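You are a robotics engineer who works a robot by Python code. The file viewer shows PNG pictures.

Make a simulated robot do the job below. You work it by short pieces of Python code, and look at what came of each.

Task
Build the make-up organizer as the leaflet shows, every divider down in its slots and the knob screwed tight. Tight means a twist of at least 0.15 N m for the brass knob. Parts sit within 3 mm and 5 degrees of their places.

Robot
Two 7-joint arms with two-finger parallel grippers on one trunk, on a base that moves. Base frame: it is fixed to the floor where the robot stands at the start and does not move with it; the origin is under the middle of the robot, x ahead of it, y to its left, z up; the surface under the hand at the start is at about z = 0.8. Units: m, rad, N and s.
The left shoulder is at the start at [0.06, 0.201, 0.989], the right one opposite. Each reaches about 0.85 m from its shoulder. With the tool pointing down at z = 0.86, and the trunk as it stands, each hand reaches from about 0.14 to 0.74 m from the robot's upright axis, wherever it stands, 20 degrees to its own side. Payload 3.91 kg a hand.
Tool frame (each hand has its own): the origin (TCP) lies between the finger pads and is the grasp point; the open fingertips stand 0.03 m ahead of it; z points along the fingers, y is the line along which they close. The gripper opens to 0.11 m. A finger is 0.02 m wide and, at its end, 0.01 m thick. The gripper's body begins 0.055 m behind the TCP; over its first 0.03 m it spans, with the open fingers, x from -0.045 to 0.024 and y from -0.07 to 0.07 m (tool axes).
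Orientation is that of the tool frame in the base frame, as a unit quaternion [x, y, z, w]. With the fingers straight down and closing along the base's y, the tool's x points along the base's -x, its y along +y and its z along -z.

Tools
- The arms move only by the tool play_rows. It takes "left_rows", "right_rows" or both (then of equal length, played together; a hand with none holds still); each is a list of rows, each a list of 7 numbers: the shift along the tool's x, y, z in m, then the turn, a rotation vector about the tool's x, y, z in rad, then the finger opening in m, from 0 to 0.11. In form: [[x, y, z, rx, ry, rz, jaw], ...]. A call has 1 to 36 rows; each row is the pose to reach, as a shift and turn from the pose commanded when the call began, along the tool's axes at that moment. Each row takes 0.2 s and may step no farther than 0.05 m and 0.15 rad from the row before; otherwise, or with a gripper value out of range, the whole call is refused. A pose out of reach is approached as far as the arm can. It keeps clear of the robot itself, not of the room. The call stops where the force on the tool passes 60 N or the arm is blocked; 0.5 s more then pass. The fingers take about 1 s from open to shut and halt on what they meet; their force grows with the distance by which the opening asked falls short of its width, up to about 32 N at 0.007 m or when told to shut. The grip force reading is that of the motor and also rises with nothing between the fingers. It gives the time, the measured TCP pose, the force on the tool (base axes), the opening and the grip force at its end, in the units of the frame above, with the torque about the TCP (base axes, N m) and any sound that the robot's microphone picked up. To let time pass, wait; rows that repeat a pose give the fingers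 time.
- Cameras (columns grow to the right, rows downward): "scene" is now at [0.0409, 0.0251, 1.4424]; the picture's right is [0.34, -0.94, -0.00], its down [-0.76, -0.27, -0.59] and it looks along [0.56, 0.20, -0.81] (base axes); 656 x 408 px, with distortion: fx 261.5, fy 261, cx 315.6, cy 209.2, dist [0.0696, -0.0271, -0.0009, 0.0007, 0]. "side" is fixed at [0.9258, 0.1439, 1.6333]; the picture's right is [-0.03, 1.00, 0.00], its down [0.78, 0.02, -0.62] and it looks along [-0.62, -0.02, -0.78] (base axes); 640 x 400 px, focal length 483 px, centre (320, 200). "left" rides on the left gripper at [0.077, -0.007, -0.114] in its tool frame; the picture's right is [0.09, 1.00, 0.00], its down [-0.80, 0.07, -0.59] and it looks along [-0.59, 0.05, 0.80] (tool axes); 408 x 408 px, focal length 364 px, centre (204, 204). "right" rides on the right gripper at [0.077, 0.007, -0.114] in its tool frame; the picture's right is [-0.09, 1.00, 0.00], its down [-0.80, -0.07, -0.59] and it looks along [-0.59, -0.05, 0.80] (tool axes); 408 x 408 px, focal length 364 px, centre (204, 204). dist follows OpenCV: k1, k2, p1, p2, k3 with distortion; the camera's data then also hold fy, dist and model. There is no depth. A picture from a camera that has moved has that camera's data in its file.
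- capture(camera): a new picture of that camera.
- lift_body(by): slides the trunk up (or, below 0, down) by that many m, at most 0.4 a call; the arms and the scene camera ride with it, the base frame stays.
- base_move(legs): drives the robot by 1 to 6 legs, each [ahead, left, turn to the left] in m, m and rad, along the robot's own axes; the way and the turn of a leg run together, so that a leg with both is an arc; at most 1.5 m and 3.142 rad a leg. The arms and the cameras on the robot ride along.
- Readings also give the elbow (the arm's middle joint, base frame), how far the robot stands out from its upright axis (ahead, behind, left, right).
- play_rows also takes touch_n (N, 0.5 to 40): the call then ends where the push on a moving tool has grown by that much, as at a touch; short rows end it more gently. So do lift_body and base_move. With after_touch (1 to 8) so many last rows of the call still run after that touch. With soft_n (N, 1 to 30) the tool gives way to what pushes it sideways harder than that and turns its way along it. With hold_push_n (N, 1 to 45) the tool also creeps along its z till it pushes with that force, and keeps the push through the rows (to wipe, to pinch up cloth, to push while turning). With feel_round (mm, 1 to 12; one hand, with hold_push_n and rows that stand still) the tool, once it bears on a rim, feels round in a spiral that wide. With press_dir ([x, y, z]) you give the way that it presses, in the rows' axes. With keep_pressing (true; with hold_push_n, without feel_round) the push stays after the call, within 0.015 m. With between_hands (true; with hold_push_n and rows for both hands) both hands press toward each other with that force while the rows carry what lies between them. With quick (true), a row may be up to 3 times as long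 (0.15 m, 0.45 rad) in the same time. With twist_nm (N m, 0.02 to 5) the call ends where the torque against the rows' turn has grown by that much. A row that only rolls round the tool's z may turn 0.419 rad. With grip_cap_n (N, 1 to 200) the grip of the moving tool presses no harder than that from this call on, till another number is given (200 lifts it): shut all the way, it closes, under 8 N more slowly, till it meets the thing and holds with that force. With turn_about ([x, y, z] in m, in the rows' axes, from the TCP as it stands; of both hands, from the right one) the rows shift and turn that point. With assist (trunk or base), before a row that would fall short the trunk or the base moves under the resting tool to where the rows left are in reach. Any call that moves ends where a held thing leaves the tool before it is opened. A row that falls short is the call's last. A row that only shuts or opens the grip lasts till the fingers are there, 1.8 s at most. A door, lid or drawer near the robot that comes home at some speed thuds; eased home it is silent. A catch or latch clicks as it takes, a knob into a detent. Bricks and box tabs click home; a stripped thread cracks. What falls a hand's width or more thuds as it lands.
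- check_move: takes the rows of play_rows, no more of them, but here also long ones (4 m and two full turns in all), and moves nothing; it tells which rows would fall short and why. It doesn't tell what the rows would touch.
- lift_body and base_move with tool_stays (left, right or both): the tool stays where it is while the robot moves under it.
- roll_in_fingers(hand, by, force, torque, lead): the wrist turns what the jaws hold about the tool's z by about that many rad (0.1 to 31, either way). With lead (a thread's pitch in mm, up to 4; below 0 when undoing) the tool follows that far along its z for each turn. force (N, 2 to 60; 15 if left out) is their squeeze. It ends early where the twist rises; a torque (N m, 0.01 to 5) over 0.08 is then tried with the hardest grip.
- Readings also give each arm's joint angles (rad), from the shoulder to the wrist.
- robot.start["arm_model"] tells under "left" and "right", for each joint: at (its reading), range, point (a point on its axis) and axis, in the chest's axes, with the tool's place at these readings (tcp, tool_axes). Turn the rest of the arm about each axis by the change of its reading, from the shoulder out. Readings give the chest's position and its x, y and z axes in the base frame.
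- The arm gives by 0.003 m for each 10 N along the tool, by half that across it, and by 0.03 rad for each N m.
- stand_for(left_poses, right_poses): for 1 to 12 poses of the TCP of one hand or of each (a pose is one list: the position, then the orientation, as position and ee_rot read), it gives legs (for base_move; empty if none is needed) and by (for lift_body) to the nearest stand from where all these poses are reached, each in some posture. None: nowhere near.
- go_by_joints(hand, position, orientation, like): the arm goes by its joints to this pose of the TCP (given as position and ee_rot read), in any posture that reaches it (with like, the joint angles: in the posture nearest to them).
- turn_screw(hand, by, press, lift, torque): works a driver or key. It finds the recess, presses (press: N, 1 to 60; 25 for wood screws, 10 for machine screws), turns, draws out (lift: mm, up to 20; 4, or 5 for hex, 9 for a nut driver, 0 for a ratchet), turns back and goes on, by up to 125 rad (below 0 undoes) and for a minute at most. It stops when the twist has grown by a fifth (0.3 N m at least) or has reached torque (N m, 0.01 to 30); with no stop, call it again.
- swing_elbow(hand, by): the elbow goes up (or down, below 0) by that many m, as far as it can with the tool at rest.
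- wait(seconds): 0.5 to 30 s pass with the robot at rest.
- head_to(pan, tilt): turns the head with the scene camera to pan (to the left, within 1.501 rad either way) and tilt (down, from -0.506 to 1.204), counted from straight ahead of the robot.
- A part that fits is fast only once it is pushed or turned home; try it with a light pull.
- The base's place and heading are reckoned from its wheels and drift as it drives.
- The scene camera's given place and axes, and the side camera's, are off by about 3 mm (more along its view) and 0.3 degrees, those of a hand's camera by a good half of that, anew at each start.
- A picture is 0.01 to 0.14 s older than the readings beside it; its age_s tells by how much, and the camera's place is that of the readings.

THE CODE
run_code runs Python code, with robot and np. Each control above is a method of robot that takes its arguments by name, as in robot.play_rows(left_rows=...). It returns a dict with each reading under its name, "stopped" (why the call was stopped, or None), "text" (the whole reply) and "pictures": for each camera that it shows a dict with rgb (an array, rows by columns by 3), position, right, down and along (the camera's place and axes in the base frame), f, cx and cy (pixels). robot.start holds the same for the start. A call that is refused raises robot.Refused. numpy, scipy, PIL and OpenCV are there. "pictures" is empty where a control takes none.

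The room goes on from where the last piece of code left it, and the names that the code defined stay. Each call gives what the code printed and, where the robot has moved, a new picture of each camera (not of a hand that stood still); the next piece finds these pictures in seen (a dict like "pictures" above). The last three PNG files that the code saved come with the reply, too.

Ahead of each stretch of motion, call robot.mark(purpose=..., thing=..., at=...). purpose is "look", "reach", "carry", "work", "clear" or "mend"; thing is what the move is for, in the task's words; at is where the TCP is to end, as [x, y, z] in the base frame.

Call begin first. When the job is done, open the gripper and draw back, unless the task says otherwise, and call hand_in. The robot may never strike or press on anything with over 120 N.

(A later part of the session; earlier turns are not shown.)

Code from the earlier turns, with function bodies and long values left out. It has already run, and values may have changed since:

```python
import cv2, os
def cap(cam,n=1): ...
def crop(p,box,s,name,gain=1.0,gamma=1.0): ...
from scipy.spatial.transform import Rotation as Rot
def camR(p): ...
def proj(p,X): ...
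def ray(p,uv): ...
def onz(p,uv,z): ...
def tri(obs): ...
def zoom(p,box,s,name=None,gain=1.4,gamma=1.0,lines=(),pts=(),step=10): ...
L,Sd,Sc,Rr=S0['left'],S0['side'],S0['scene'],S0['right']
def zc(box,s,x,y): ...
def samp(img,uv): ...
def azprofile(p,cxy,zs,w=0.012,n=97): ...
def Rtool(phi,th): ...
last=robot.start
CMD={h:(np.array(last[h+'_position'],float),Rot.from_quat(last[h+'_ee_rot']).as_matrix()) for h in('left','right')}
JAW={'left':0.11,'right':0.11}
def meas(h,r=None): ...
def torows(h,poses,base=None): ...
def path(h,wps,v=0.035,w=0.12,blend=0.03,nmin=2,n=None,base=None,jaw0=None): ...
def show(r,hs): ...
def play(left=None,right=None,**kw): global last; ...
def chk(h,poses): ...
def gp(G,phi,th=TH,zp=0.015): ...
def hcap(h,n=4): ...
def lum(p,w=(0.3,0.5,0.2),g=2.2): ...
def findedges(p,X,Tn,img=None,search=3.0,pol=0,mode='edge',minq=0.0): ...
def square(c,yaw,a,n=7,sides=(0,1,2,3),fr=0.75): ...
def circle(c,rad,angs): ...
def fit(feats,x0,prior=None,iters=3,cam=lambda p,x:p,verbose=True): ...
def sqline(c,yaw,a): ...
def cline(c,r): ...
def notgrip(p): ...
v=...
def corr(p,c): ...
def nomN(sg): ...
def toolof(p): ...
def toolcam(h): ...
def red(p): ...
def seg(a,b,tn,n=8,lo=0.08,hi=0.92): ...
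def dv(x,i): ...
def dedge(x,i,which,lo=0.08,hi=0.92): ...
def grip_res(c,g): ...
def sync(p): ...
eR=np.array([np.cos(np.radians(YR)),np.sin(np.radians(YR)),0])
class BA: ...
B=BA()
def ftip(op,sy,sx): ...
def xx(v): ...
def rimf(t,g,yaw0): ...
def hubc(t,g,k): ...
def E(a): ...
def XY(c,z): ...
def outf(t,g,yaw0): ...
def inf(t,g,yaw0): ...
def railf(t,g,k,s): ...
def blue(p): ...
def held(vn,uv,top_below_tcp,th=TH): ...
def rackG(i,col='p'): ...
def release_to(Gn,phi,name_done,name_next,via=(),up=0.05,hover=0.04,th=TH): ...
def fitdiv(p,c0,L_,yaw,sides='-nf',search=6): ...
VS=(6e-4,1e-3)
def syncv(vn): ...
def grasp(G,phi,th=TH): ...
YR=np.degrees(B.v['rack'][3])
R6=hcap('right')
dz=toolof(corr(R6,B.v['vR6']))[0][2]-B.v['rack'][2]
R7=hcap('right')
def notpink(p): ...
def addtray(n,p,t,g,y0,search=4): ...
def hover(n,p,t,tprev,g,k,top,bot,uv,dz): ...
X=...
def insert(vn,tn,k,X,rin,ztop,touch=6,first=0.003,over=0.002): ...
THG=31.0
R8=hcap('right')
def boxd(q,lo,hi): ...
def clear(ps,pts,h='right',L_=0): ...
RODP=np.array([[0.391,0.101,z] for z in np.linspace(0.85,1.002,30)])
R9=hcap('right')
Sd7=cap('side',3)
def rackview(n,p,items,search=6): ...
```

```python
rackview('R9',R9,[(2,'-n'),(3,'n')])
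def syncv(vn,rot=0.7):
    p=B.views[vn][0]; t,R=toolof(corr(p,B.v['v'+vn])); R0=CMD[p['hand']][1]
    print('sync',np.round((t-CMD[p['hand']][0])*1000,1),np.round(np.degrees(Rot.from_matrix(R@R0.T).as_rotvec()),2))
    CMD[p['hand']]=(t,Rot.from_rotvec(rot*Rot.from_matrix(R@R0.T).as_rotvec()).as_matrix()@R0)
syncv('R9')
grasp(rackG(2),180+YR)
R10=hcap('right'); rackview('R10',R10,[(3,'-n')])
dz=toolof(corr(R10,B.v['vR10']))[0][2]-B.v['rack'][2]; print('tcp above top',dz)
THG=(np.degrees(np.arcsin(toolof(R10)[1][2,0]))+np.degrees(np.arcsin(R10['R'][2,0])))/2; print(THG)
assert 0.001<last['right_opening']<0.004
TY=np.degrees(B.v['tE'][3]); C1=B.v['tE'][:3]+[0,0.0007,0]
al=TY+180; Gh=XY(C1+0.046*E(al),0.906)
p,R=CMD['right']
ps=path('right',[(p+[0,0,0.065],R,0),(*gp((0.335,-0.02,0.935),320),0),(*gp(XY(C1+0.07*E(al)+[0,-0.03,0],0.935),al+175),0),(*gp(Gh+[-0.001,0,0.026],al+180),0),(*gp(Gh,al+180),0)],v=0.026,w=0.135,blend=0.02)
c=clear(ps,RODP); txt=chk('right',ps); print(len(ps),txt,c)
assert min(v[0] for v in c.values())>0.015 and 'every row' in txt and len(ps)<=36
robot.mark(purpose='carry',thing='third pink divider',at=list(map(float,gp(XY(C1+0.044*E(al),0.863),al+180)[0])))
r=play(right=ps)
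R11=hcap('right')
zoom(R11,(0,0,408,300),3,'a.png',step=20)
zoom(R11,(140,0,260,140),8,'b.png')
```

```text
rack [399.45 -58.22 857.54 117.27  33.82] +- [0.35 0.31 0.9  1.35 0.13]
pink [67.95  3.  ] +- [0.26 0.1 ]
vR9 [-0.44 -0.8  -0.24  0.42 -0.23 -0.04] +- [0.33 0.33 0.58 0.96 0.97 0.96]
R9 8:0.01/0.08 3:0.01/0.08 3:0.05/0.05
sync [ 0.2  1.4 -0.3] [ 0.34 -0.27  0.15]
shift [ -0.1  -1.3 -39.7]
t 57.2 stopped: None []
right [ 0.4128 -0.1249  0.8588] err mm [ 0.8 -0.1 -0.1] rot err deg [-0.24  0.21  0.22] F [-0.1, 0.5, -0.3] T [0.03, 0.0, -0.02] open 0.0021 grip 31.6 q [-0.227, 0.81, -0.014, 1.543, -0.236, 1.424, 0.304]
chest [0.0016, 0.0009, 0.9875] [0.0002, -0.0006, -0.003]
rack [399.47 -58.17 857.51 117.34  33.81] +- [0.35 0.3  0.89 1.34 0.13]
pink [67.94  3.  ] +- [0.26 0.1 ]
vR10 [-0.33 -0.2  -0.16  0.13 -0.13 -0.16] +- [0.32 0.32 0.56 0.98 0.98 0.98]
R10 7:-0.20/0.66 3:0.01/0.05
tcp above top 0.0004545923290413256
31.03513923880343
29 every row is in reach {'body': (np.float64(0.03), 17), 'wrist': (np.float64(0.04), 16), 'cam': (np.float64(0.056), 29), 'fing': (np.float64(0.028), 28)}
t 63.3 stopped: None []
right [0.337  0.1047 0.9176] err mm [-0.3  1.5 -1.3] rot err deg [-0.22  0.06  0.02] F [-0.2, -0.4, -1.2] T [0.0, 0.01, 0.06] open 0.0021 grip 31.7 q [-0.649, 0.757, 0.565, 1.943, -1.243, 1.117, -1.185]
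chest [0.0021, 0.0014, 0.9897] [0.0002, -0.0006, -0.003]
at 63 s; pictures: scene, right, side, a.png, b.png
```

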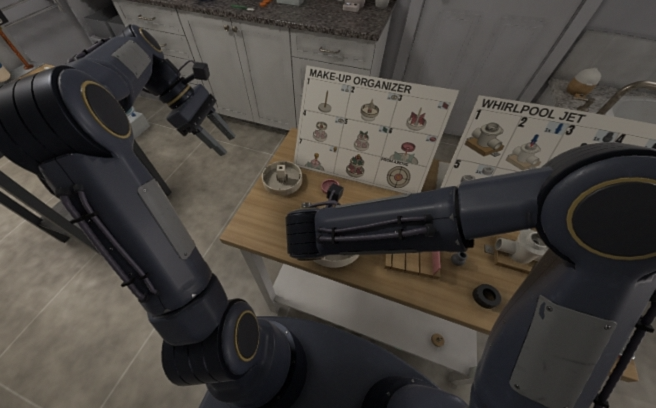

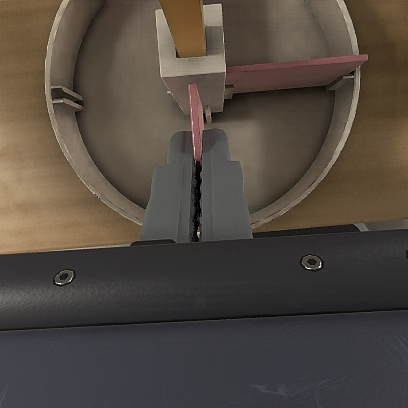

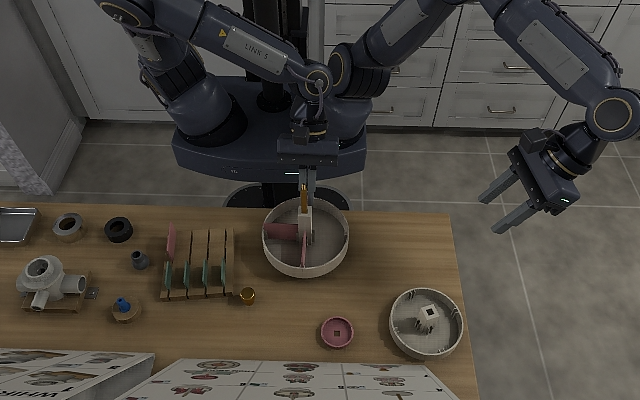

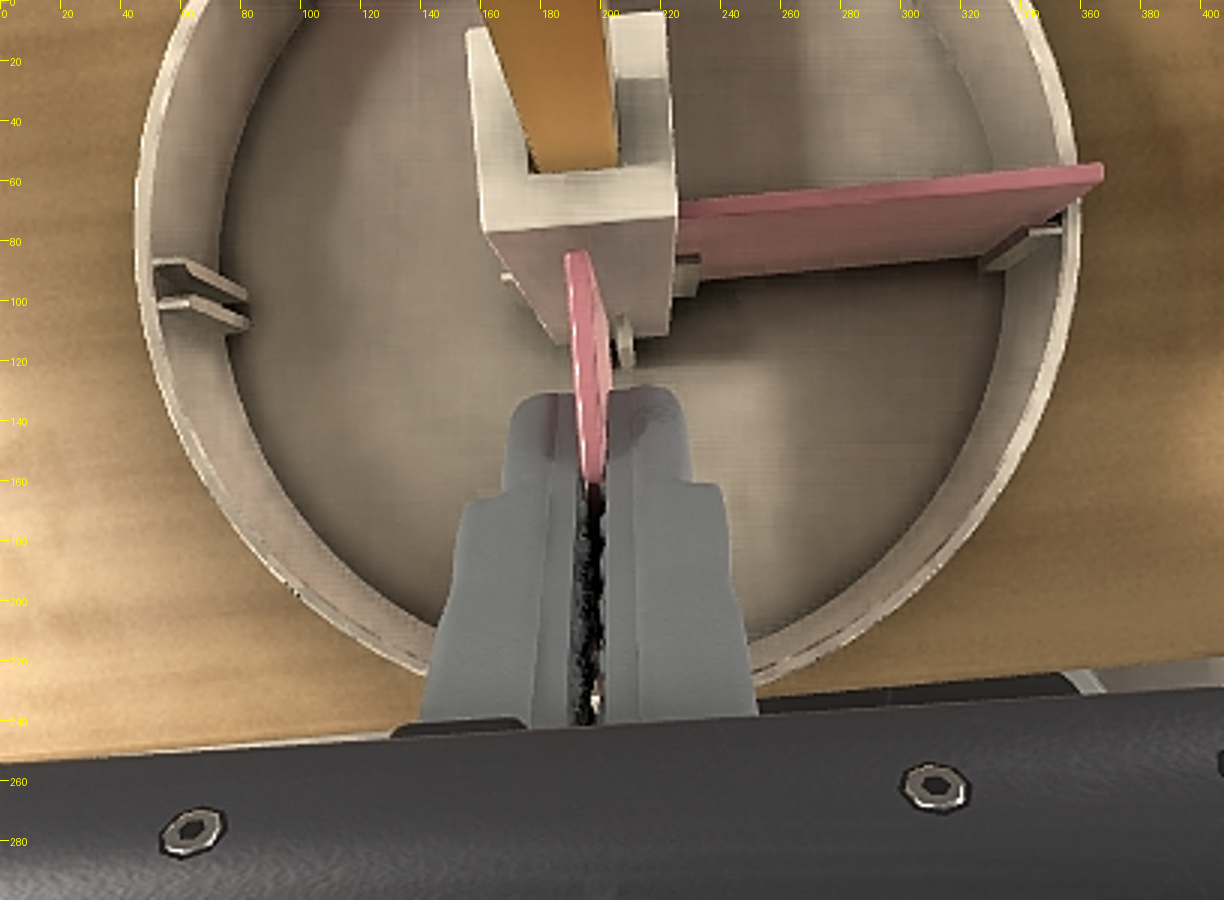

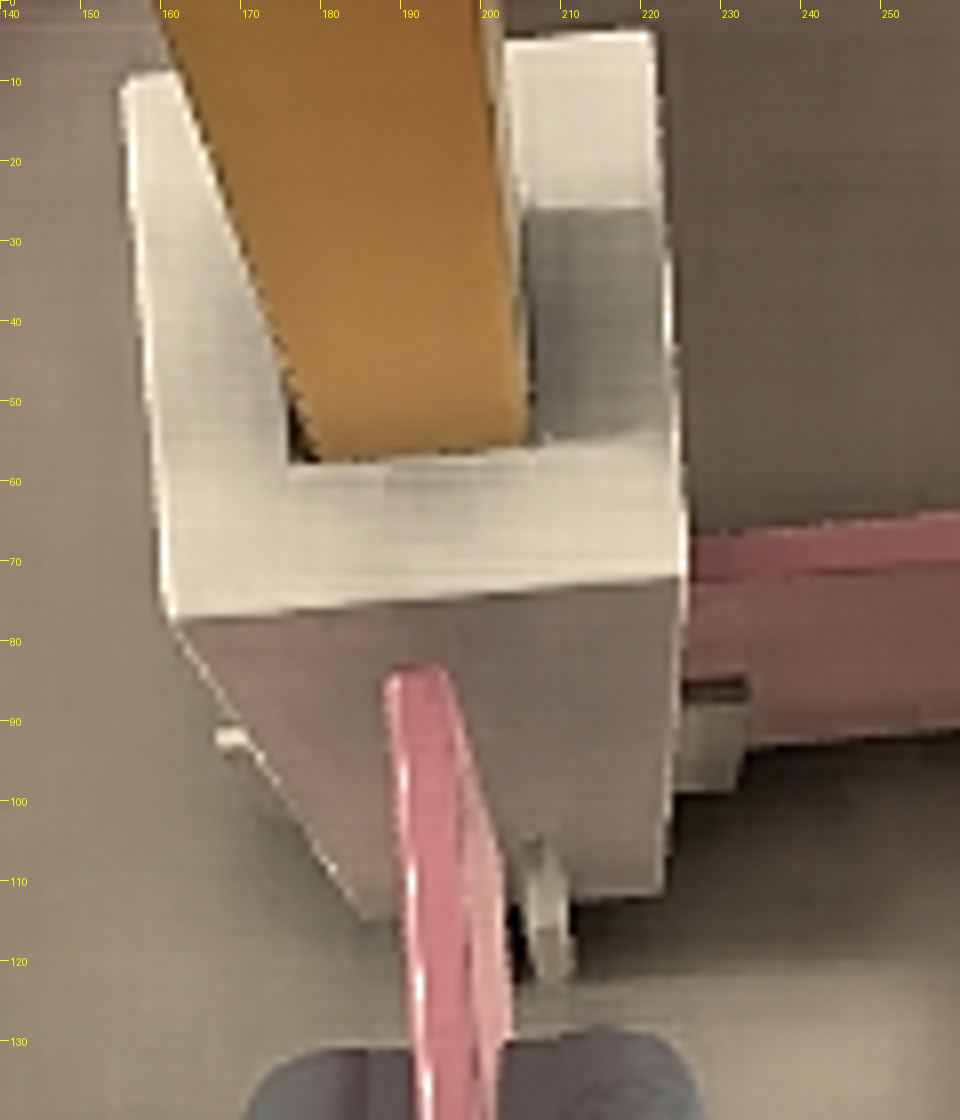

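```python
X=hover('R11',R11,'tF','tE','big',2,[(-1,(161.2,77.4)),(0,(225.4,71.7)),(1,(221.7,3.8)),(2,(155.2,9.6))],[(-1,(185.4,114.9)),(0,(222.9,111.5))],(191.9,83.3),dz)
d=(X-B.v['tF'][:3]); assert abs(np.hypot(*d[:2])-0.015)<0.003
r=insert('R11','tF',2,X,0.0128,0.8752,touch=7)
R12=hcap('right'); print(X[2]-(toolof(R11)[0][2]-toolof(R12)[0][2]))
zoom(R12,(0,0,408,300),3,'a.png',step=20)
```

```text
CR [ 1.58  0.27 -0.43  0.09  0.71  0.12] +- [0.2  0.32 0.57 1.08 0.68 1.08]
big [ 83.38 -64.38  11.83] +- [0.19 0.31 0.04]
big2 [ 81.87  84.63 -94.97   3.88] +- [0.19 0.2  0.85 0.04]
tF [390.49 101.59 919.31 -25.84] +- [0.38 0.39 0.7  1.98]
vR11 [ 0.4  -0.5  -0.52  0.43 -0.19  0.02] +- [0.42 0.46 0.31 0.84 0.78 0.99]
R11 31:-0.09/0.38 34:-0.00/0.25 29:0.02/0.55 3:0.12/0.12 3:0.04/0.12 3:-0.15/0.05 [-0. -0.] [0.5 0.1] [-0.3 -0.3] [0.4 0.1] [-0.6 -0.2] [-0.3  0.2]
in tool [33.61  0.14 20.54] z 0.9167638993982691 radial 0.014275303539223242 lateral -0.0009122119391101806 yaw err -0.09290745401799516 lean 0.3128085141680348 tilt 30.767075845736187
shift mm [ 1.45 -0.89 -0.18] turn [ 0.31 -0.28 -0.09]
t 66.4 stopped: None []
right [0.339  0.1027 0.8766] err mm [ 0.7 -0.4  3.1] rot err deg [ 0.07 -0.07 -0.05] F [0.1, -2.4, 5.1] T [-0.09, 0.01, 0.03] open 0.0021 grip 32.5 q [-0.665, 0.841, 0.503, 1.981, -1.354, 1.049, -1.061]
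chest [0.0019, 0.0011, 0.9898] [0.0002, -0.0006, -0.003]
top now about 0.8757638993982692
0.8751839484189645
at 66 s; pictures: scene, right, side, a.png
```

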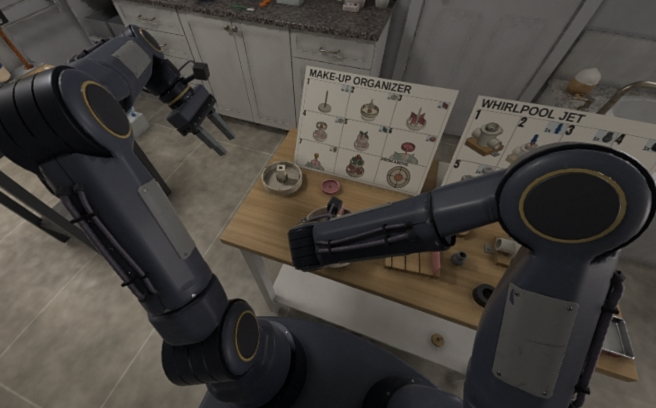

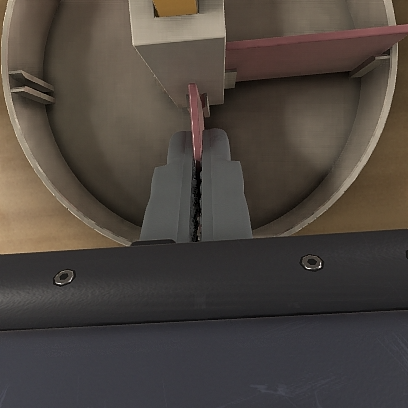

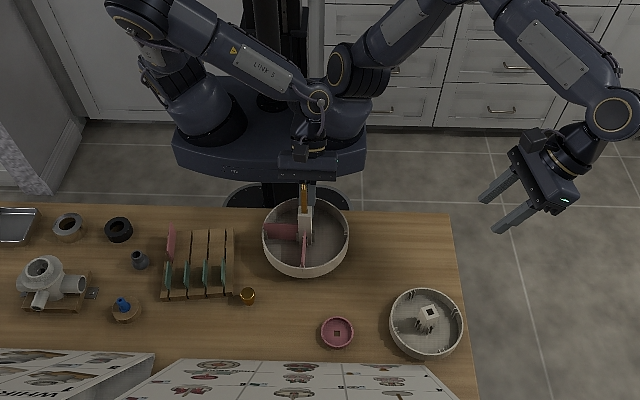

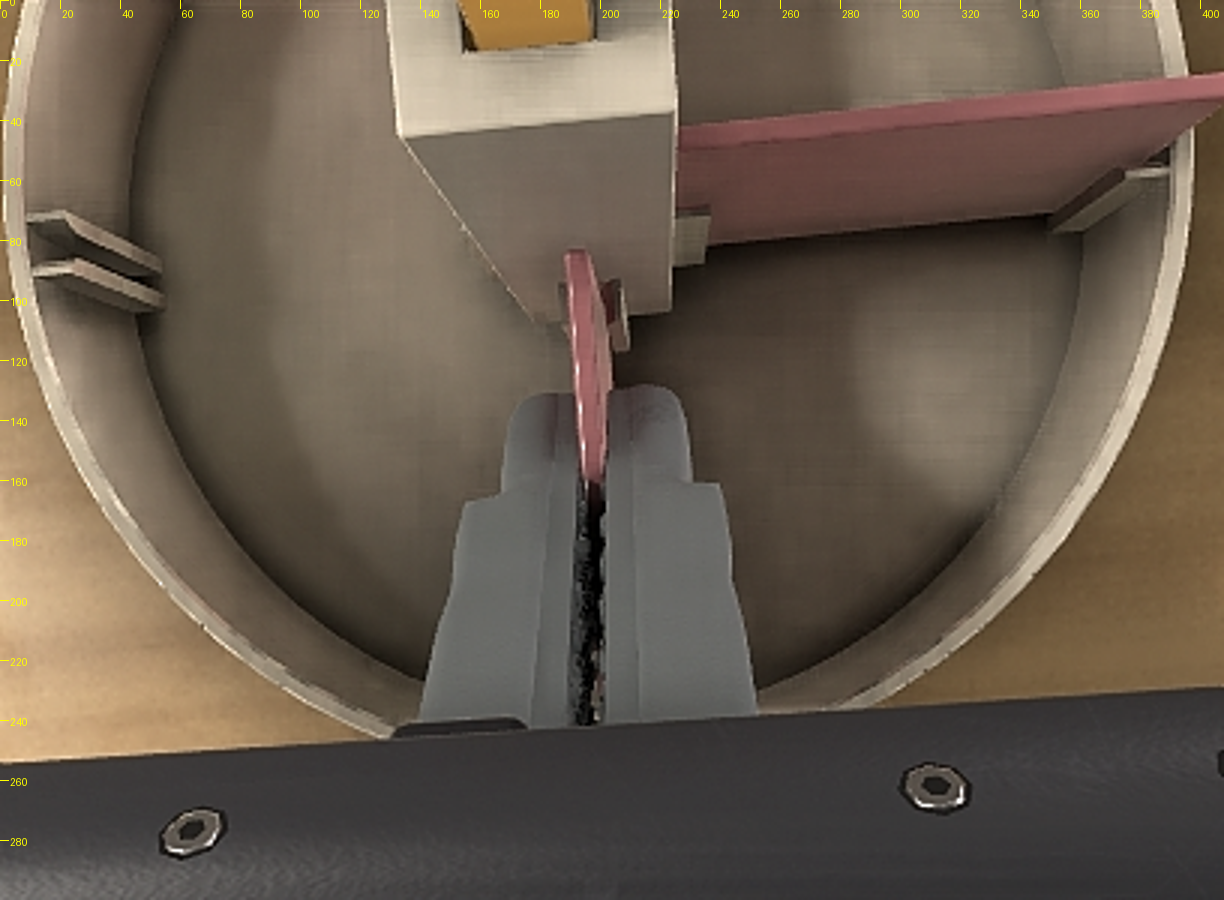

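```python
G3=dv(xx(B.v),3)[0]+0.003*eR+[0,0,-0.0115]
C1=B.v['tF'][:3].copy(); TY=np.degrees(B.v['tF'][3]); al=TY+90
print(chk('right',[(*gp((0.33,0.1,0.93),358),0.018),(*gp(G3+[0,0,0.06],YR),0.018),(*gp(G3,YR),0.018),(*gp(G3+[0,0,0.08],YR),0.018),(*gp((0.31,0.03,0.935),360),0),(*gp((0.32,0.16,0.935),320),0),(*gp(XY(C1+0.06*E(al),0.935),al+180),0),(*gp(XY(C1+0.045*E(al),0.863),al+180),0)]))
via=[(*gp((0.335,0.03,0.925),362),0.018),(*gp(G3+[-0.003,0.01,0.07],YR),0.018)]
p,R=CMD['right']; ps=path('right',[(p+[-0.012,0,0.05],R,0.018)]+via+[(*gp(G3+[0,0,0.04],YR),0.018)],v=0.025,blend=0.025)
txt=chk('right',ps); print(txt,clear(ps,RODP))
if 'every row' in txt:
    r=release_to(G3,YR,'third pink divider','fourth pink divider',via=via)
    R13=hcap('right'); Sd8=cap('side',3)
    zoom(corr(R13,B.v['CR']),(0,0,300,260),4,'a.png',pts=[dv(xx(B.v),3)[0]+0.034*eR])
    zoom(Sd8,(255,175,355,285),9,'c.png')
```

```text
every row is in reach
every row is in reach {'body': (np.float64(0.059), 0), 'wrist': (np.float64(0.067), 0), 'cam': (np.float64(0.017), 0), 'fing': (np.float64(0.027), 0)}
t 67.1 stopped: None []
right [0.3383 0.1047 0.8768] err mm [-0.   1.6  1.3] rot err deg [0.04 0.07 0.06] F [0.7, 0.0, 0.0] T [-0.03, 0.02, 0.0] open 0.0179 grip 0.0 q [-0.667, 0.841, 0.503, 1.977, -1.349, 1.052, -1.066]
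chest [0.002, 0.0014, 0.9896] [0.0002, -0.0006, -0.003]
17
t 70.9 stopped: None []
right [ 0.407  -0.1596  0.8991] err mm [ 0.6 -0.2  0.2] rot err deg [ 0.23 -0.1   0.22] F [0.0, -0.3, -0.5] T [-0.02, -0.03, 0.01] open 0.0179 grip 0.1 q [0.12, 0.229, 0.382, 2.332, -1.37, 0.445, -1.89]
chest [0.001, -0.0008, 0.9885] [0.0002, -0.0006, -0.003]
at 71 s; pictures: scene, right, side, a.png, c.png
```

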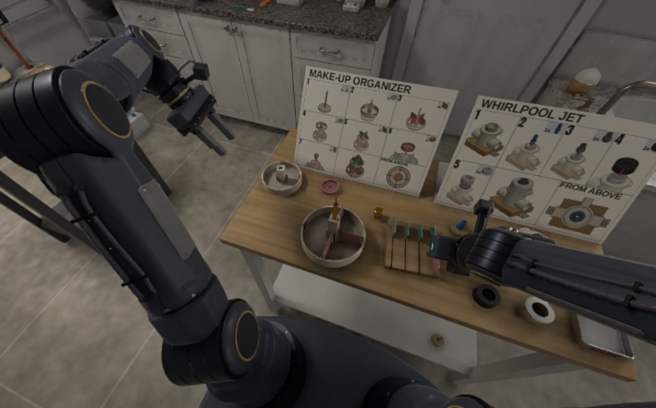

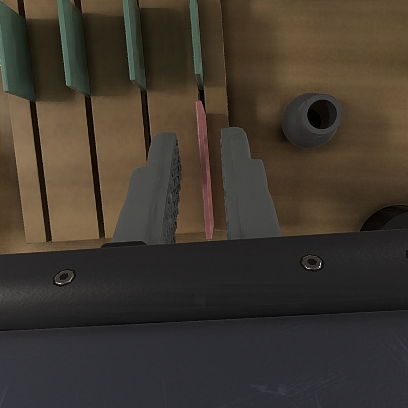

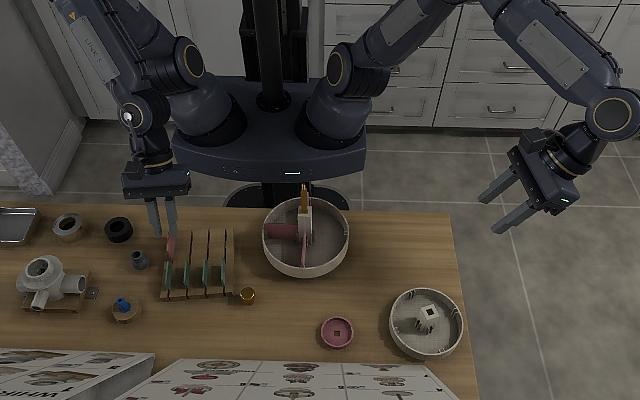

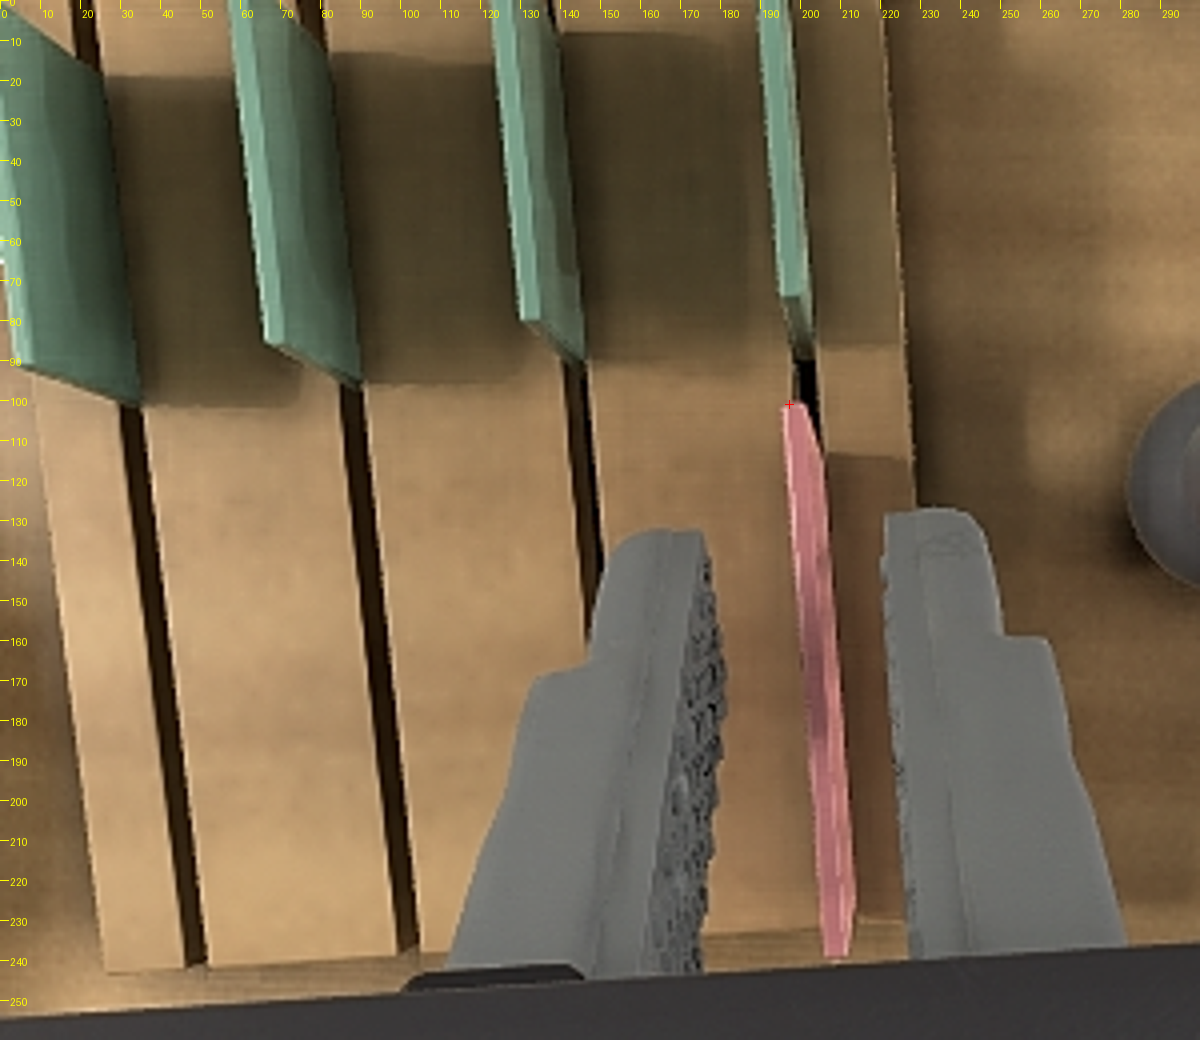

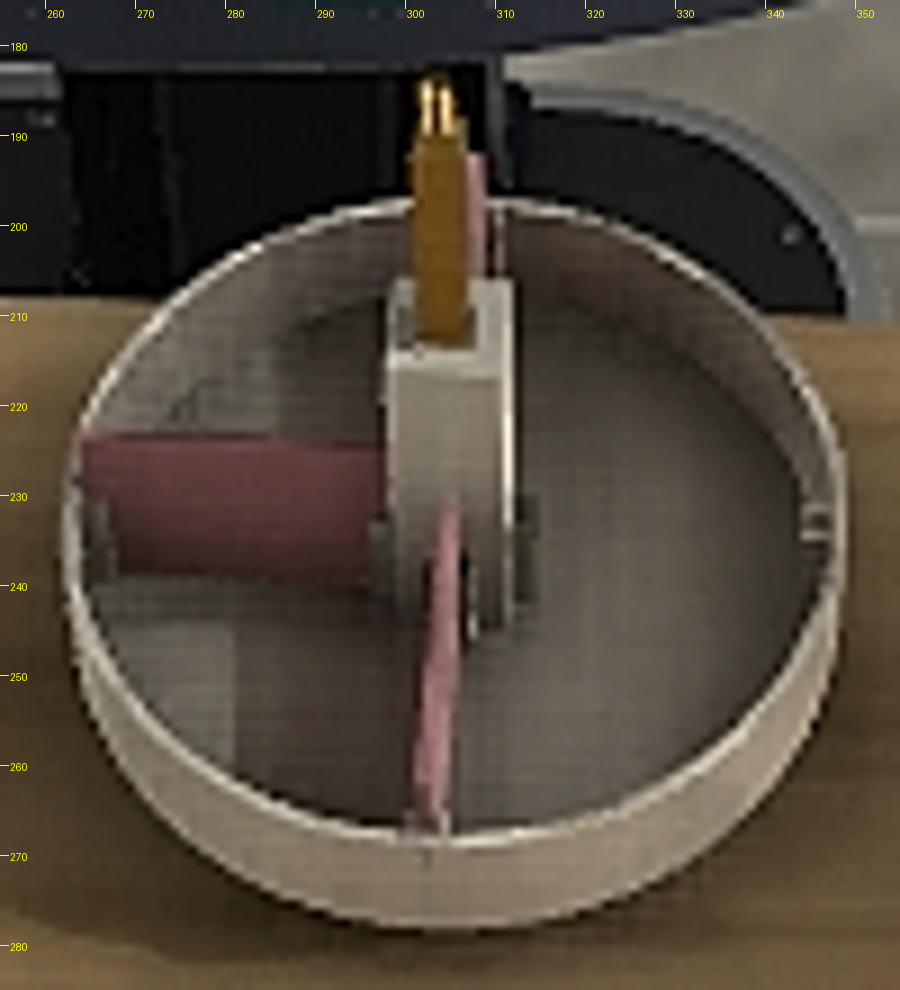

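```python
B.par('green',[0.0735,-0.012,0.048],[0.01,0.01,0.01])
def xg(v):
    r=v['rack'].copy(); r[0]+=v['green'][0]*np.cos(r[3]); r[1]+=v['green'][0]*np.sin(r[3]); r[2]+=v['green'][1]
    return np.r_[np.zeros(6),r,v['green'][2],0.003]
def grn(p): return lum(p,(0,0.3,1))
def greenview(n,p,items,search=4,hi=0.7):
    if n not in B.views: B.view(n,p,'CR',VS)
    for i,ws in items:
        for w in ws: B.edge(n,(lambda v,i=i,w=w:dedge(xg(v),i,w,0.05,hi)),img=grn(p),pol=-1,search=search)
rackview('R13',R13,[(3,'+nf')],search=3)
greenview('Rr',Rr,[(i,'-nf') for i in range(4)],3)
greenview('R13',R13,[(i,'+n') for i in range(1,4)]+[(0,'n')])
B.run(); B.report(['CR','rack','pink','green','vR13'],['R13','Rr'])
syncv('R13'); G3=dv(xx(B.v),3)[0]+0.003*eR+[0,0,-0.0115]
grasp(G3,YR)
R14=hcap('right'); greenview('R14',R14,[(i,'+n') for i in range(1,4)],5,0.4); B.run(); B.report(['green','vR14'],['R14'])
dz=toolof(corr(R14,B.v['vR14']))[0][2]-B.v['rack'][2]; print('tcp above top',dz)
THG=(np.degrees(np.arcsin(toolof(R14)[1][2,0]))+np.degrees(np.arcsin(R14['R'][2,0])))/2; print(THG)
assert 0.001<last['right_opening']<0.004
al=TY+90; Gh=XY(C1+0.0465*E(al),0.906)
p,R=CMD['right']
ps=path('right',[(p+[0,0,0.065],R,0),(*gp((0.32,0.03,0.938),360),0),(*gp((0.315,0.135,0.938),330),0),(*gp((0.36,0.17,0.938),290),0),(*gp(Gh+[0,0.004,0.028],al+180),0),(*gp(Gh,al+180),0)],v=0.026,w=0.135,blend=0.02)
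c=clear(ps,RODP); txt=chk('right',ps); print(len(ps),txt,c)
print('divider-rod',min(np.linalg.norm((q+Rq@np.array([0.033,0,0.021])-C1)[:2]) for q,Rq,j in ps[:-4]))
assert min(v[0] for v in c.values())>0.015 and 'every row' in txt and len(ps)<=36
robot.mark(purpose='carry',thing='fourth pink divider',at=list(map(float,gp(XY(C1+0.044*E(al),0.863),al+180)[0])))
r=play(right=ps); print(r['right_elbow'])
R15=hcap('right')
zoom(R15,(0,0,408,300),3,'a.png',step=20)
zoom(R15,(140,0,260,140),8,'b.png')
```

```text
rack [399.24 -58.29 857.49 117.25  33.83] +- [0.25 0.27 0.83 1.29 0.12]
pink [68.02  2.99] +- [0.23 0.1 ]
vR13 [-0.43 -0.18  0.92  0.05 -0.22  0.07] +- [0.42 0.42 0.43 0.98 0.98 0.98]
R13 8:0.00/0.29 3:-0.33/0.00 3:-0.17/0.08
CR [ 1.53  0.35 -0.36  0.85  0.55  0.38] +- [0.19 0.28 0.56 1.05 0.66 1.05]
rack [399.15 -58.27 857.24 117.88  33.83] +- [0.25 0.27 0.82 1.2  0.11]
pink [68.06  2.96] +- [0.23 0.09]
green [ 73.84 -12.81  47.21] +- [0.29 0.34 0.25]
vR13 [-0.39 -0.18  0.26  0.33 -0.52  0.98] +- [0.42 0.42 0.35 0.97 0.95 0.8 ]
Rr 8:-0.12/0.42 3:-0.05/0.05 3:0.12/0.05 8:0.04/0.12 3:0.02/0.05 3:0.09/0.00 8:0.05/0.12 3:-0.22/0.00 3:-0.01/0.00 8:-0.08/0.37 3:0.12/0.05 3:0.19/0.00 8:-0.08/0.08 3:0.09/0.00 3:0.22/0.05 8:0.07/0.11 3:-0.07/0.05 3:-0.11/0.08 8:-0.08/0.06 3:0.29/0.00 3:0.29/0.08 8:0.05/0.13 3:0.22/0.05 3:-0.48/0.05
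R13 8:0.05/0.21 3:-0.26/0.00 3:-0.92/0.05 8:0.04/0.13 3:-0.56/0.05 8:0.03/0.19 3:-0.01/0.05 8:-0.10/0.15 3:0.04/0.00 3:0.12/0.09
sync [-1.1 -0.2 -1.3] [ 0.22 -0.07  0.07]
shift [  1.1  -0.1 -38.9]
t 72.9 stopped: None []
right [ 0.4091 -0.1603  0.8591] err mm [ 2.7 -0.7  0.5] rot err deg [ 0.12 -0.11  0.19] F [0.5, 0.5, 1.2] T [-0.01, -0.03, 0.01] open 0.0021 grip 31.8 q [0.117, 0.365, 0.326, 2.358, -1.763, 0.44, -1.531]
chest [0.001, -0.0008, 0.9884] [0.0002, -0.0006, -0.003]
green [ 73.71 -12.68  47.15] +- [0.26 0.31 0.24]
vR14 [ 0.67  0.28  0.15 -0.15  0.3   0.17] +- [0.36 0.37 0.37 0.98 0.96 0.9 ]
R14 8:-0.01/0.15 3:0.12/0.05 8:0.01/0.17 3:-0.23/0.05 8:-0.02/0.17 3:0.12/0.08
tcp above top 0.0012195983769650587
30.917495482566256
26 every row is in reach {'body': (np.float64(0.061), 26), 'wrist': (np.float64(0.078), 26), 'cam': (np.float64(0.057), 26), 'fing': (np.float64(0.029), 26)}
divider-rod 0.034730256759977395
t 78.5 stopped: None []
right [0.3948 0.1569 0.9205] err mm [2.9 1.2 1.6] rot err deg [-0.12 -0.02 -0.11] F [-0.1, -0.8, -0.4] T [0.04, 0.04, -0.01] open 0.0021 grip 32.0 q [-0.829, 1.236, 0.284, 0.935, -0.677, 1.824, -0.377]
chest [0.0019, 0.0022, 0.9889] [0.0002, -0.0006, -0.003]
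[0.2745, -0.0194, 1.172]
at 79 s; pictures: scene, right, side, a.png, b.png
```

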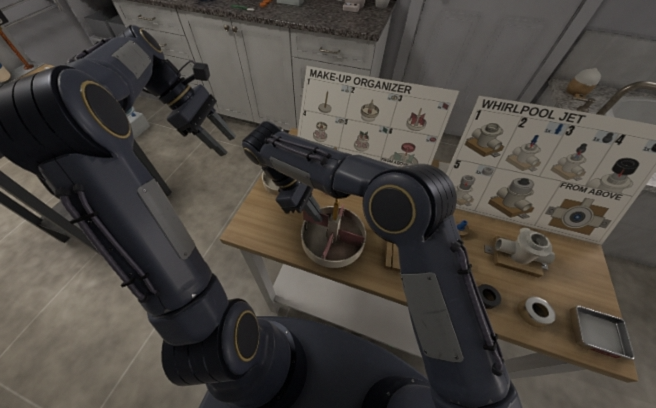

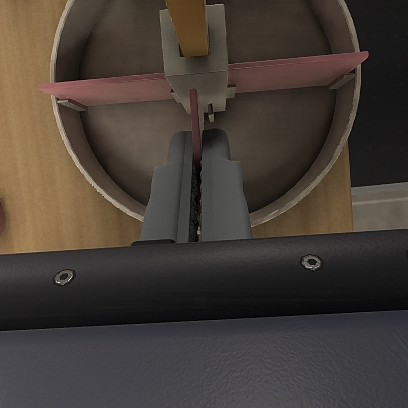

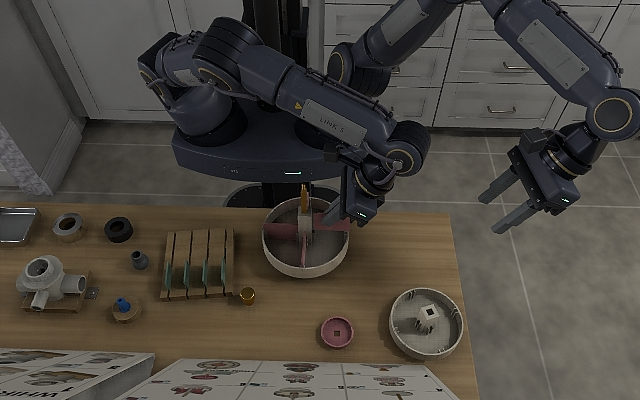

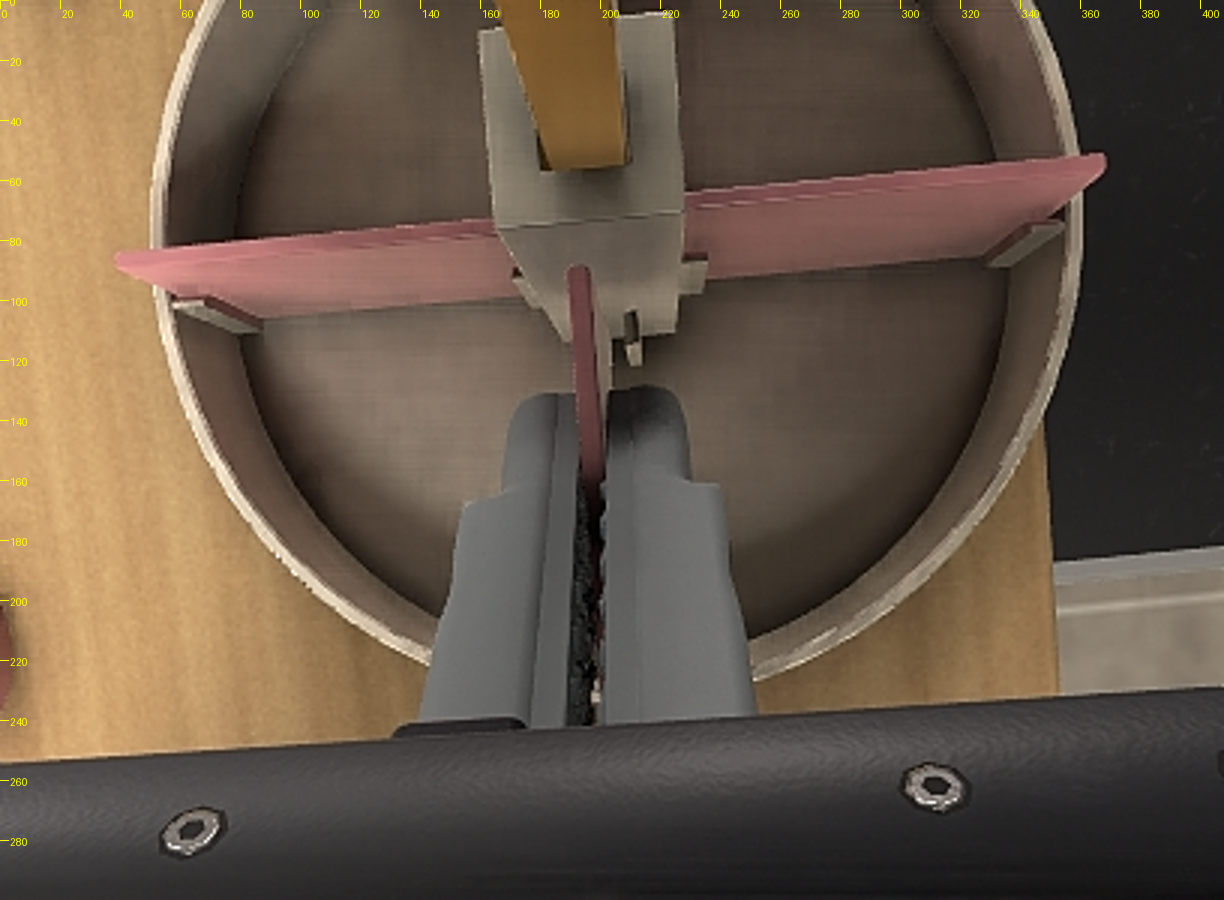

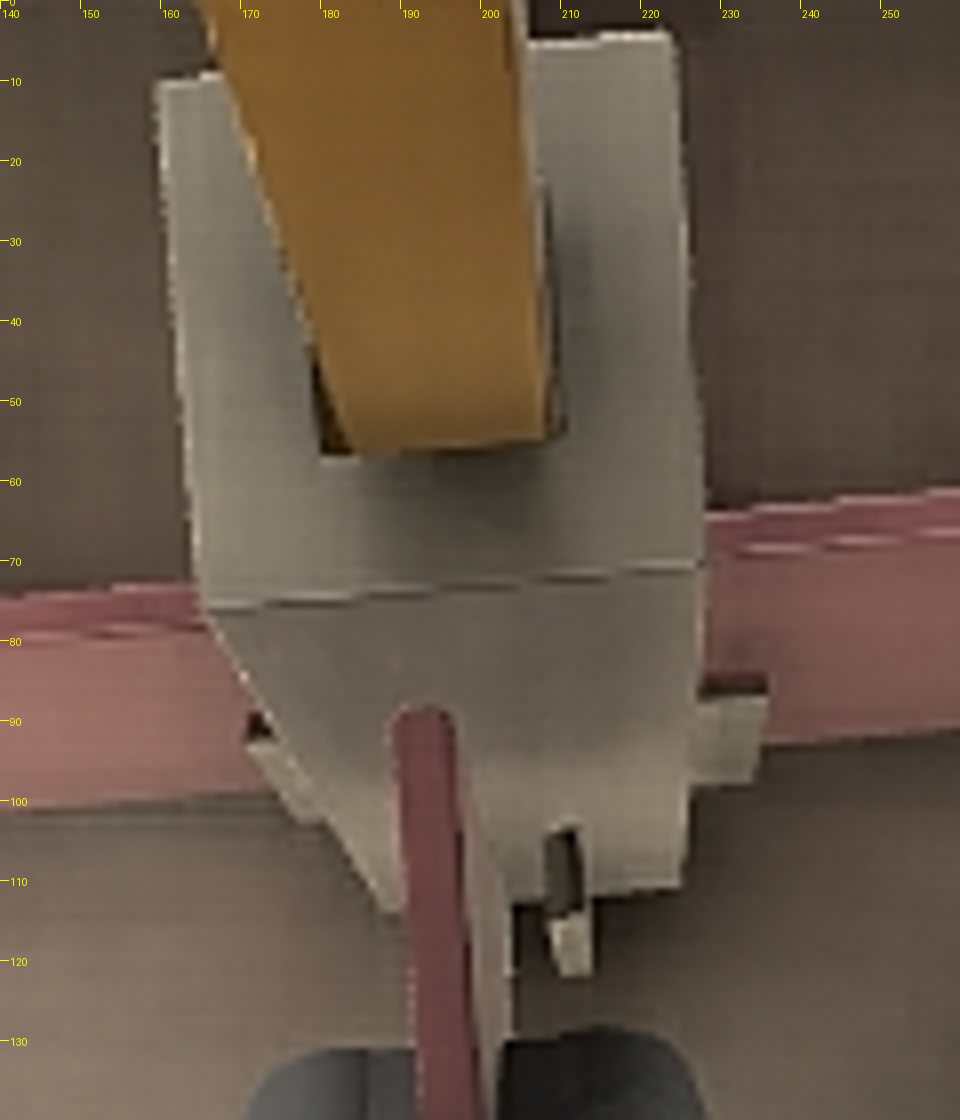

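```python
X=hover('R15',R15,'tG','tF','big',1,[(-1,(165.2,76.3)),(0,(228.0,70.7)),(1,(224.3,4.0)),(2,(159.5,10.2))],[(-1,(187.7,113.9)),(0,(225.2,110.7))],(192.6,88.2),dz)
d=(X-B.v['tG'][:3]); assert abs(np.hypot(*d[:2])-0.016)<0.003
r=insert('R15','tG',1,X,0.0129,0.8750,touch=7)
R16=hcap('right'); print(X[2]-(toolof(R15)[0][2]-toolof(R16)[0][2]))
zoom(R16,(0,0,408,300),3,'a.png',step=20)
```

```text
CR [ 1.55  0.31 -0.38  0.49  0.79  0.19] +- [0.18 0.26 0.56 1.01 0.61 1.04]
big [ 83.42 -64.13  11.85] +- [0.18 0.3  0.04]
big2 [ 81.93  84.66 -94.91   3.88] +- [0.18 0.19 0.79 0.04]
tG [390.48 101.96 919.08 -27.85] +- [0.38 0.39 0.69 3.4 ]
vR15 [-0.04 -0.51  0.33 -0.99  0.62  0.09] +- [0.41 0.42 0.29 0.84 0.78 0.99]
R15 32:0.01/0.26 33:0.13/0.23 31:-0.30/0.63 1:-0.24/0.00 [-0.4 -0.2] [ 0.3 -0.4] [-0.6 -0.7] [-0.3 -0.3] [-0.1 -0.2] [-0.2 -0.2]
in tool [31.81  0.2  20.42] z 0.9187075329821079 radial 0.017055404882493058 lateral -0.0018753591229950114 yaw err 0.13031151425180473 lean -0.05561720727508396 tilt 30.841343919681275
shift mm [-2.07 -4.1  -0.05] turn [-0.07  0.06  0.13]
t 82.1 stopped: stopped in row 13 (right hand): the force on the tool changed by as much as was asked; the commanded pose now lies on the row's line, as far along as the tool got []
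right [0.3914 0.1528 0.8764] err mm [-0.7  0.2  2.2] rot err deg [-0.01 -0.02  0.  ] F [-0.7, 0.4, 0.1] T [0.01, 0.01, 0.0] open 0.0021 grip 32.2 q [-0.796, 1.276, 0.3, 1.007, -0.705, 1.735, -0.328]
chest [0.0026, 0.0013, 0.9893] [0.0002, -0.0006, -0.003]
CMD resynced
top now about 0.8746075329821079
0.8758058371008598
at 82 s; pictures: scene, right, side, a.png
```

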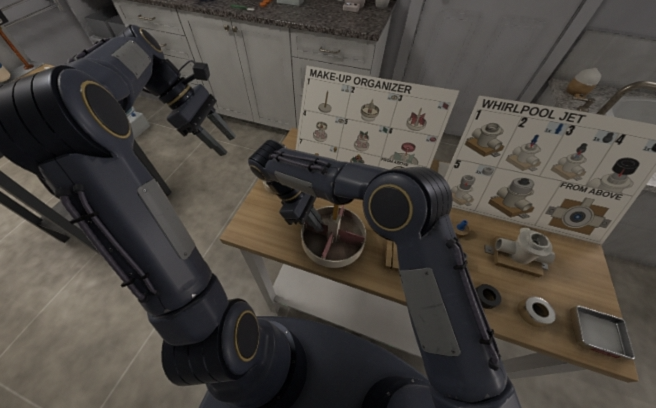

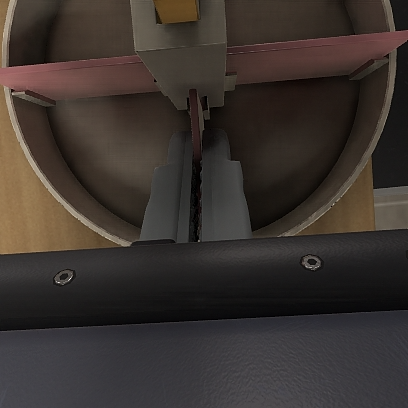

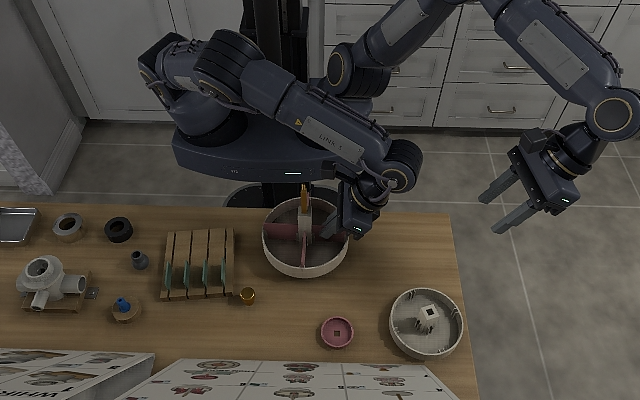

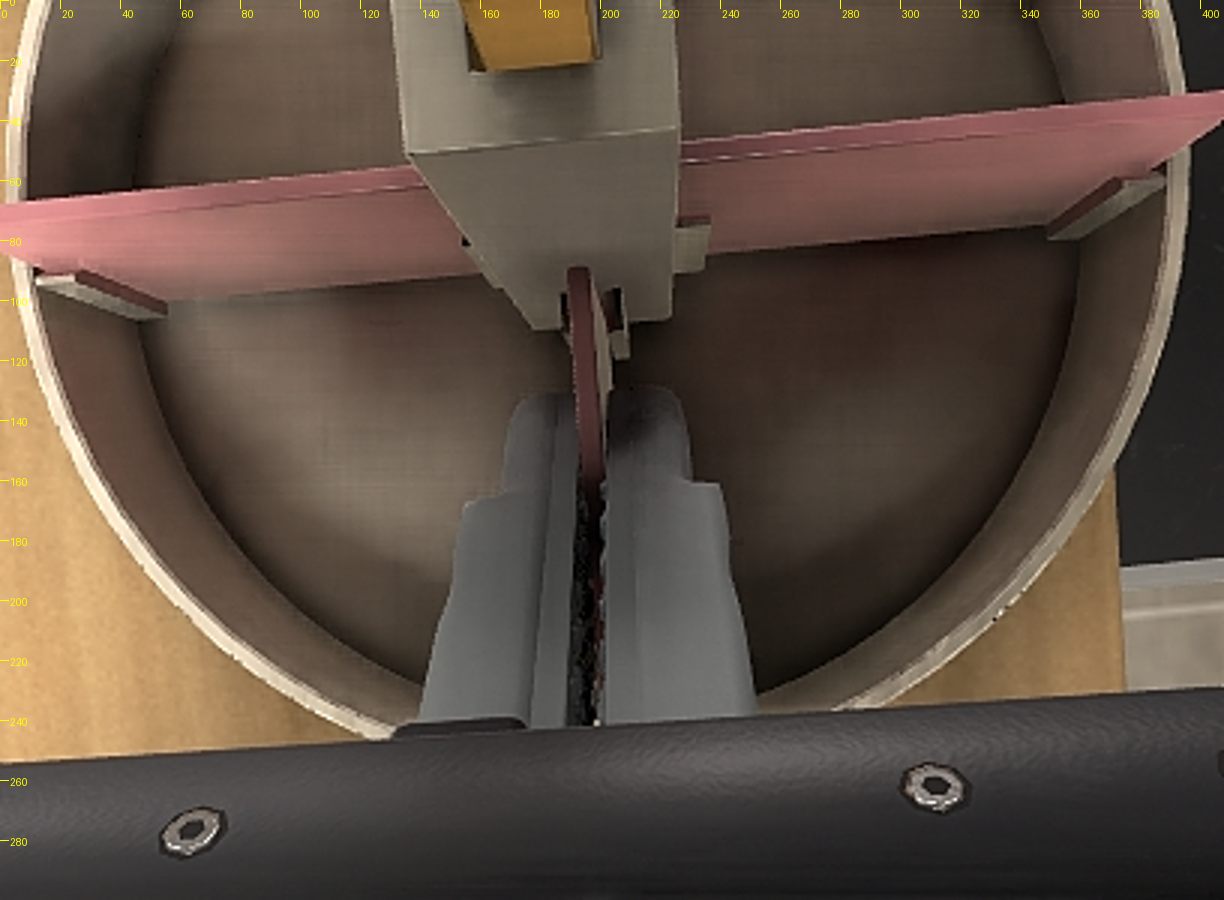

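```python
TG=20.0
def greenG(i,sgn=1):
    c,e,n=dv(xg(B.v),i); return c+sgn*0.003*e+[0,0,-0.003]   # sgn=+1 for azimuth 186, -1 for 6
via=[(*gp((0.455,0.165,0.95),232,27),0.018),(*gp((0.48,0.07,0.94),198,22),0.018),(*gp(greenG(0)+[0,0.005,0.07],180+YR,TG),0.018)]
p,R=CMD['right']; ps=path('right',[(p+[0,0.012,0.05],R,0.018)]+via+[(*gp(greenG(0)+[0,0,0.04],180+YR,TG),0.018)],v=0.025,blend=0.025)
txt=chk('right',ps); print(txt,clear(ps,RODP)); assert 'every row' in txt
r=release_to(greenG(0),180+YR,'fourth pink divider','first green divider',via=via,th=TG)
R17=hcap('right'); Sd9=cap('side',3)
L6=hcap('left')
B.view('L6',L6,'CL',VS)
B.par('small',[0.0625,-0.03,0.01185],[0.005,0.01,1e-4]); B.par('sA',[0.5555,0.3255,0.859,np.radians(19.5)])
B.edge('L',lambda v:square(v['sA'][:3],v['sA'][3],v['small'][2]),pol=-1,search=3,sig=0.6)
for n in('L','L1','L6'): B.edge(n,rimf('sA','small',19.5),mode='ridge',search=4,mask=notgrip(B.views[n][0]),sig=0.6,img=cv2.GaussianBlur(lum(B.views[n][0]),(0,0),1.0))
B.run(); B.run(); B.report(['CL','small','sA'],['L','L1','L6'])
v=B.v; zoom(B.cam('L6'),(20,0,190,130),7,'a.png',lines=[sqline(v['sA'][:3],v['sA'][3],0.012),cline(v['sA'][:3]+[0,0,v['small'][1]],v['small'][0])])
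zoom(Sd9,(255,175,355,285),9,'c.png')
```

```text
right hand would fall short: row 7, 8, 9, 10 (row 7: joint 6 at its end (1 is at the shoulder); short by 0.005 m and 0.035 rad; another posture of the arm reaches the last pose; with assist the robot looks for a place from which the rows are in reach) {'body': (np.float64(0.058), 0), 'wrist': (np.float64(0.065), 0), 'cam': (np.float64(0.019), 0), 'fing': (np.float64(0.026), 0)}
Traceback (most recent call last):
  File "code38", line 7, in <module>
    txt=chk('right',ps); print(txt,clear(ps,RODP)); assert 'every row' in txt
                                                           ^^^^^^^^^^^^^^^^^^
AssertionError
at 82 s; pictures: scene, side
```

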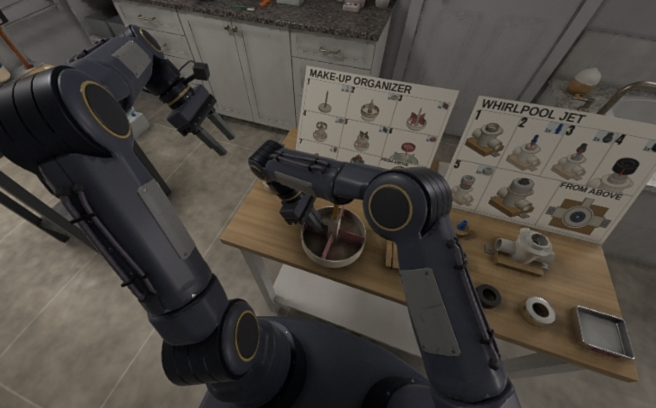

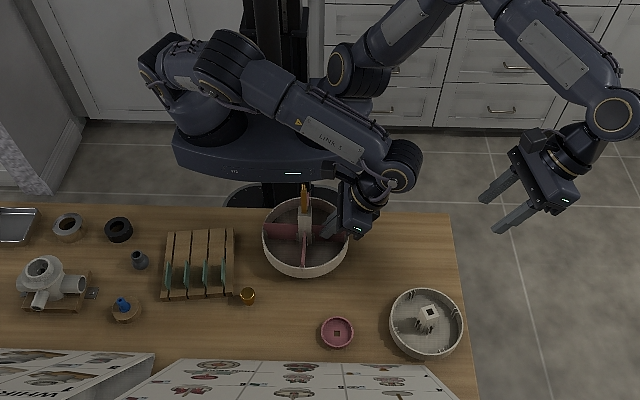

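```python
via=[(*gp((0.45,0.15,0.94),235,20),0.018),(*gp((0.47,0.07,0.93),200,20),0.018),(*gp(greenG(0)+[0,0.005,0.07],180+YR,TG),0.018)]
p,R=CMD['right']; ps=path('right',[(p+[0,0.012,0.05],R,0.018)]+via+[(*gp(greenG(0)+[0,0,0.04],180+YR,TG),0.018)],v=0.025,blend=0.025)
txt=chk('right',ps); print(txt,clear(ps,RODP))
for th in(20,15):
  for z in(1.0,1.02):
    print(th,z,chk('right',[(*gp(XY(C1+0.045*E(88.5),z),268.5,th),0),(*gp(XY(C1+0.05*E(135),z),315,th),0),(*gp(XY(C1+0.05*E(180),z),360,th),0)]))
    print(th,z,chk('right',[(*gp((0.45,0.15,0.94),235,20),0.018),(*gp((0.47,0.07,0.93),200,20),0.018),(*gp(XY(C1+0.045*E(0),z),178.5,th),0)]))
```

```text
every row is in reach {'body': (np.float64(0.058), 0), 'wrist': (np.float64(0.065), 0), 'cam': (np.float64(0.019), 0), 'fing': (np.float64(0.026), 0)}
20 1.0 every row is in reach
20 1.0 every row is in reach
20 1.02 every row is in reach
20 1.02 every row is in reach
15 1.0 every row is in reach
15 1.0 every row is in reach
15 1.02 every row is in reach
15 1.02 every row is in reach
at 82 s; pictures: scene, side
```

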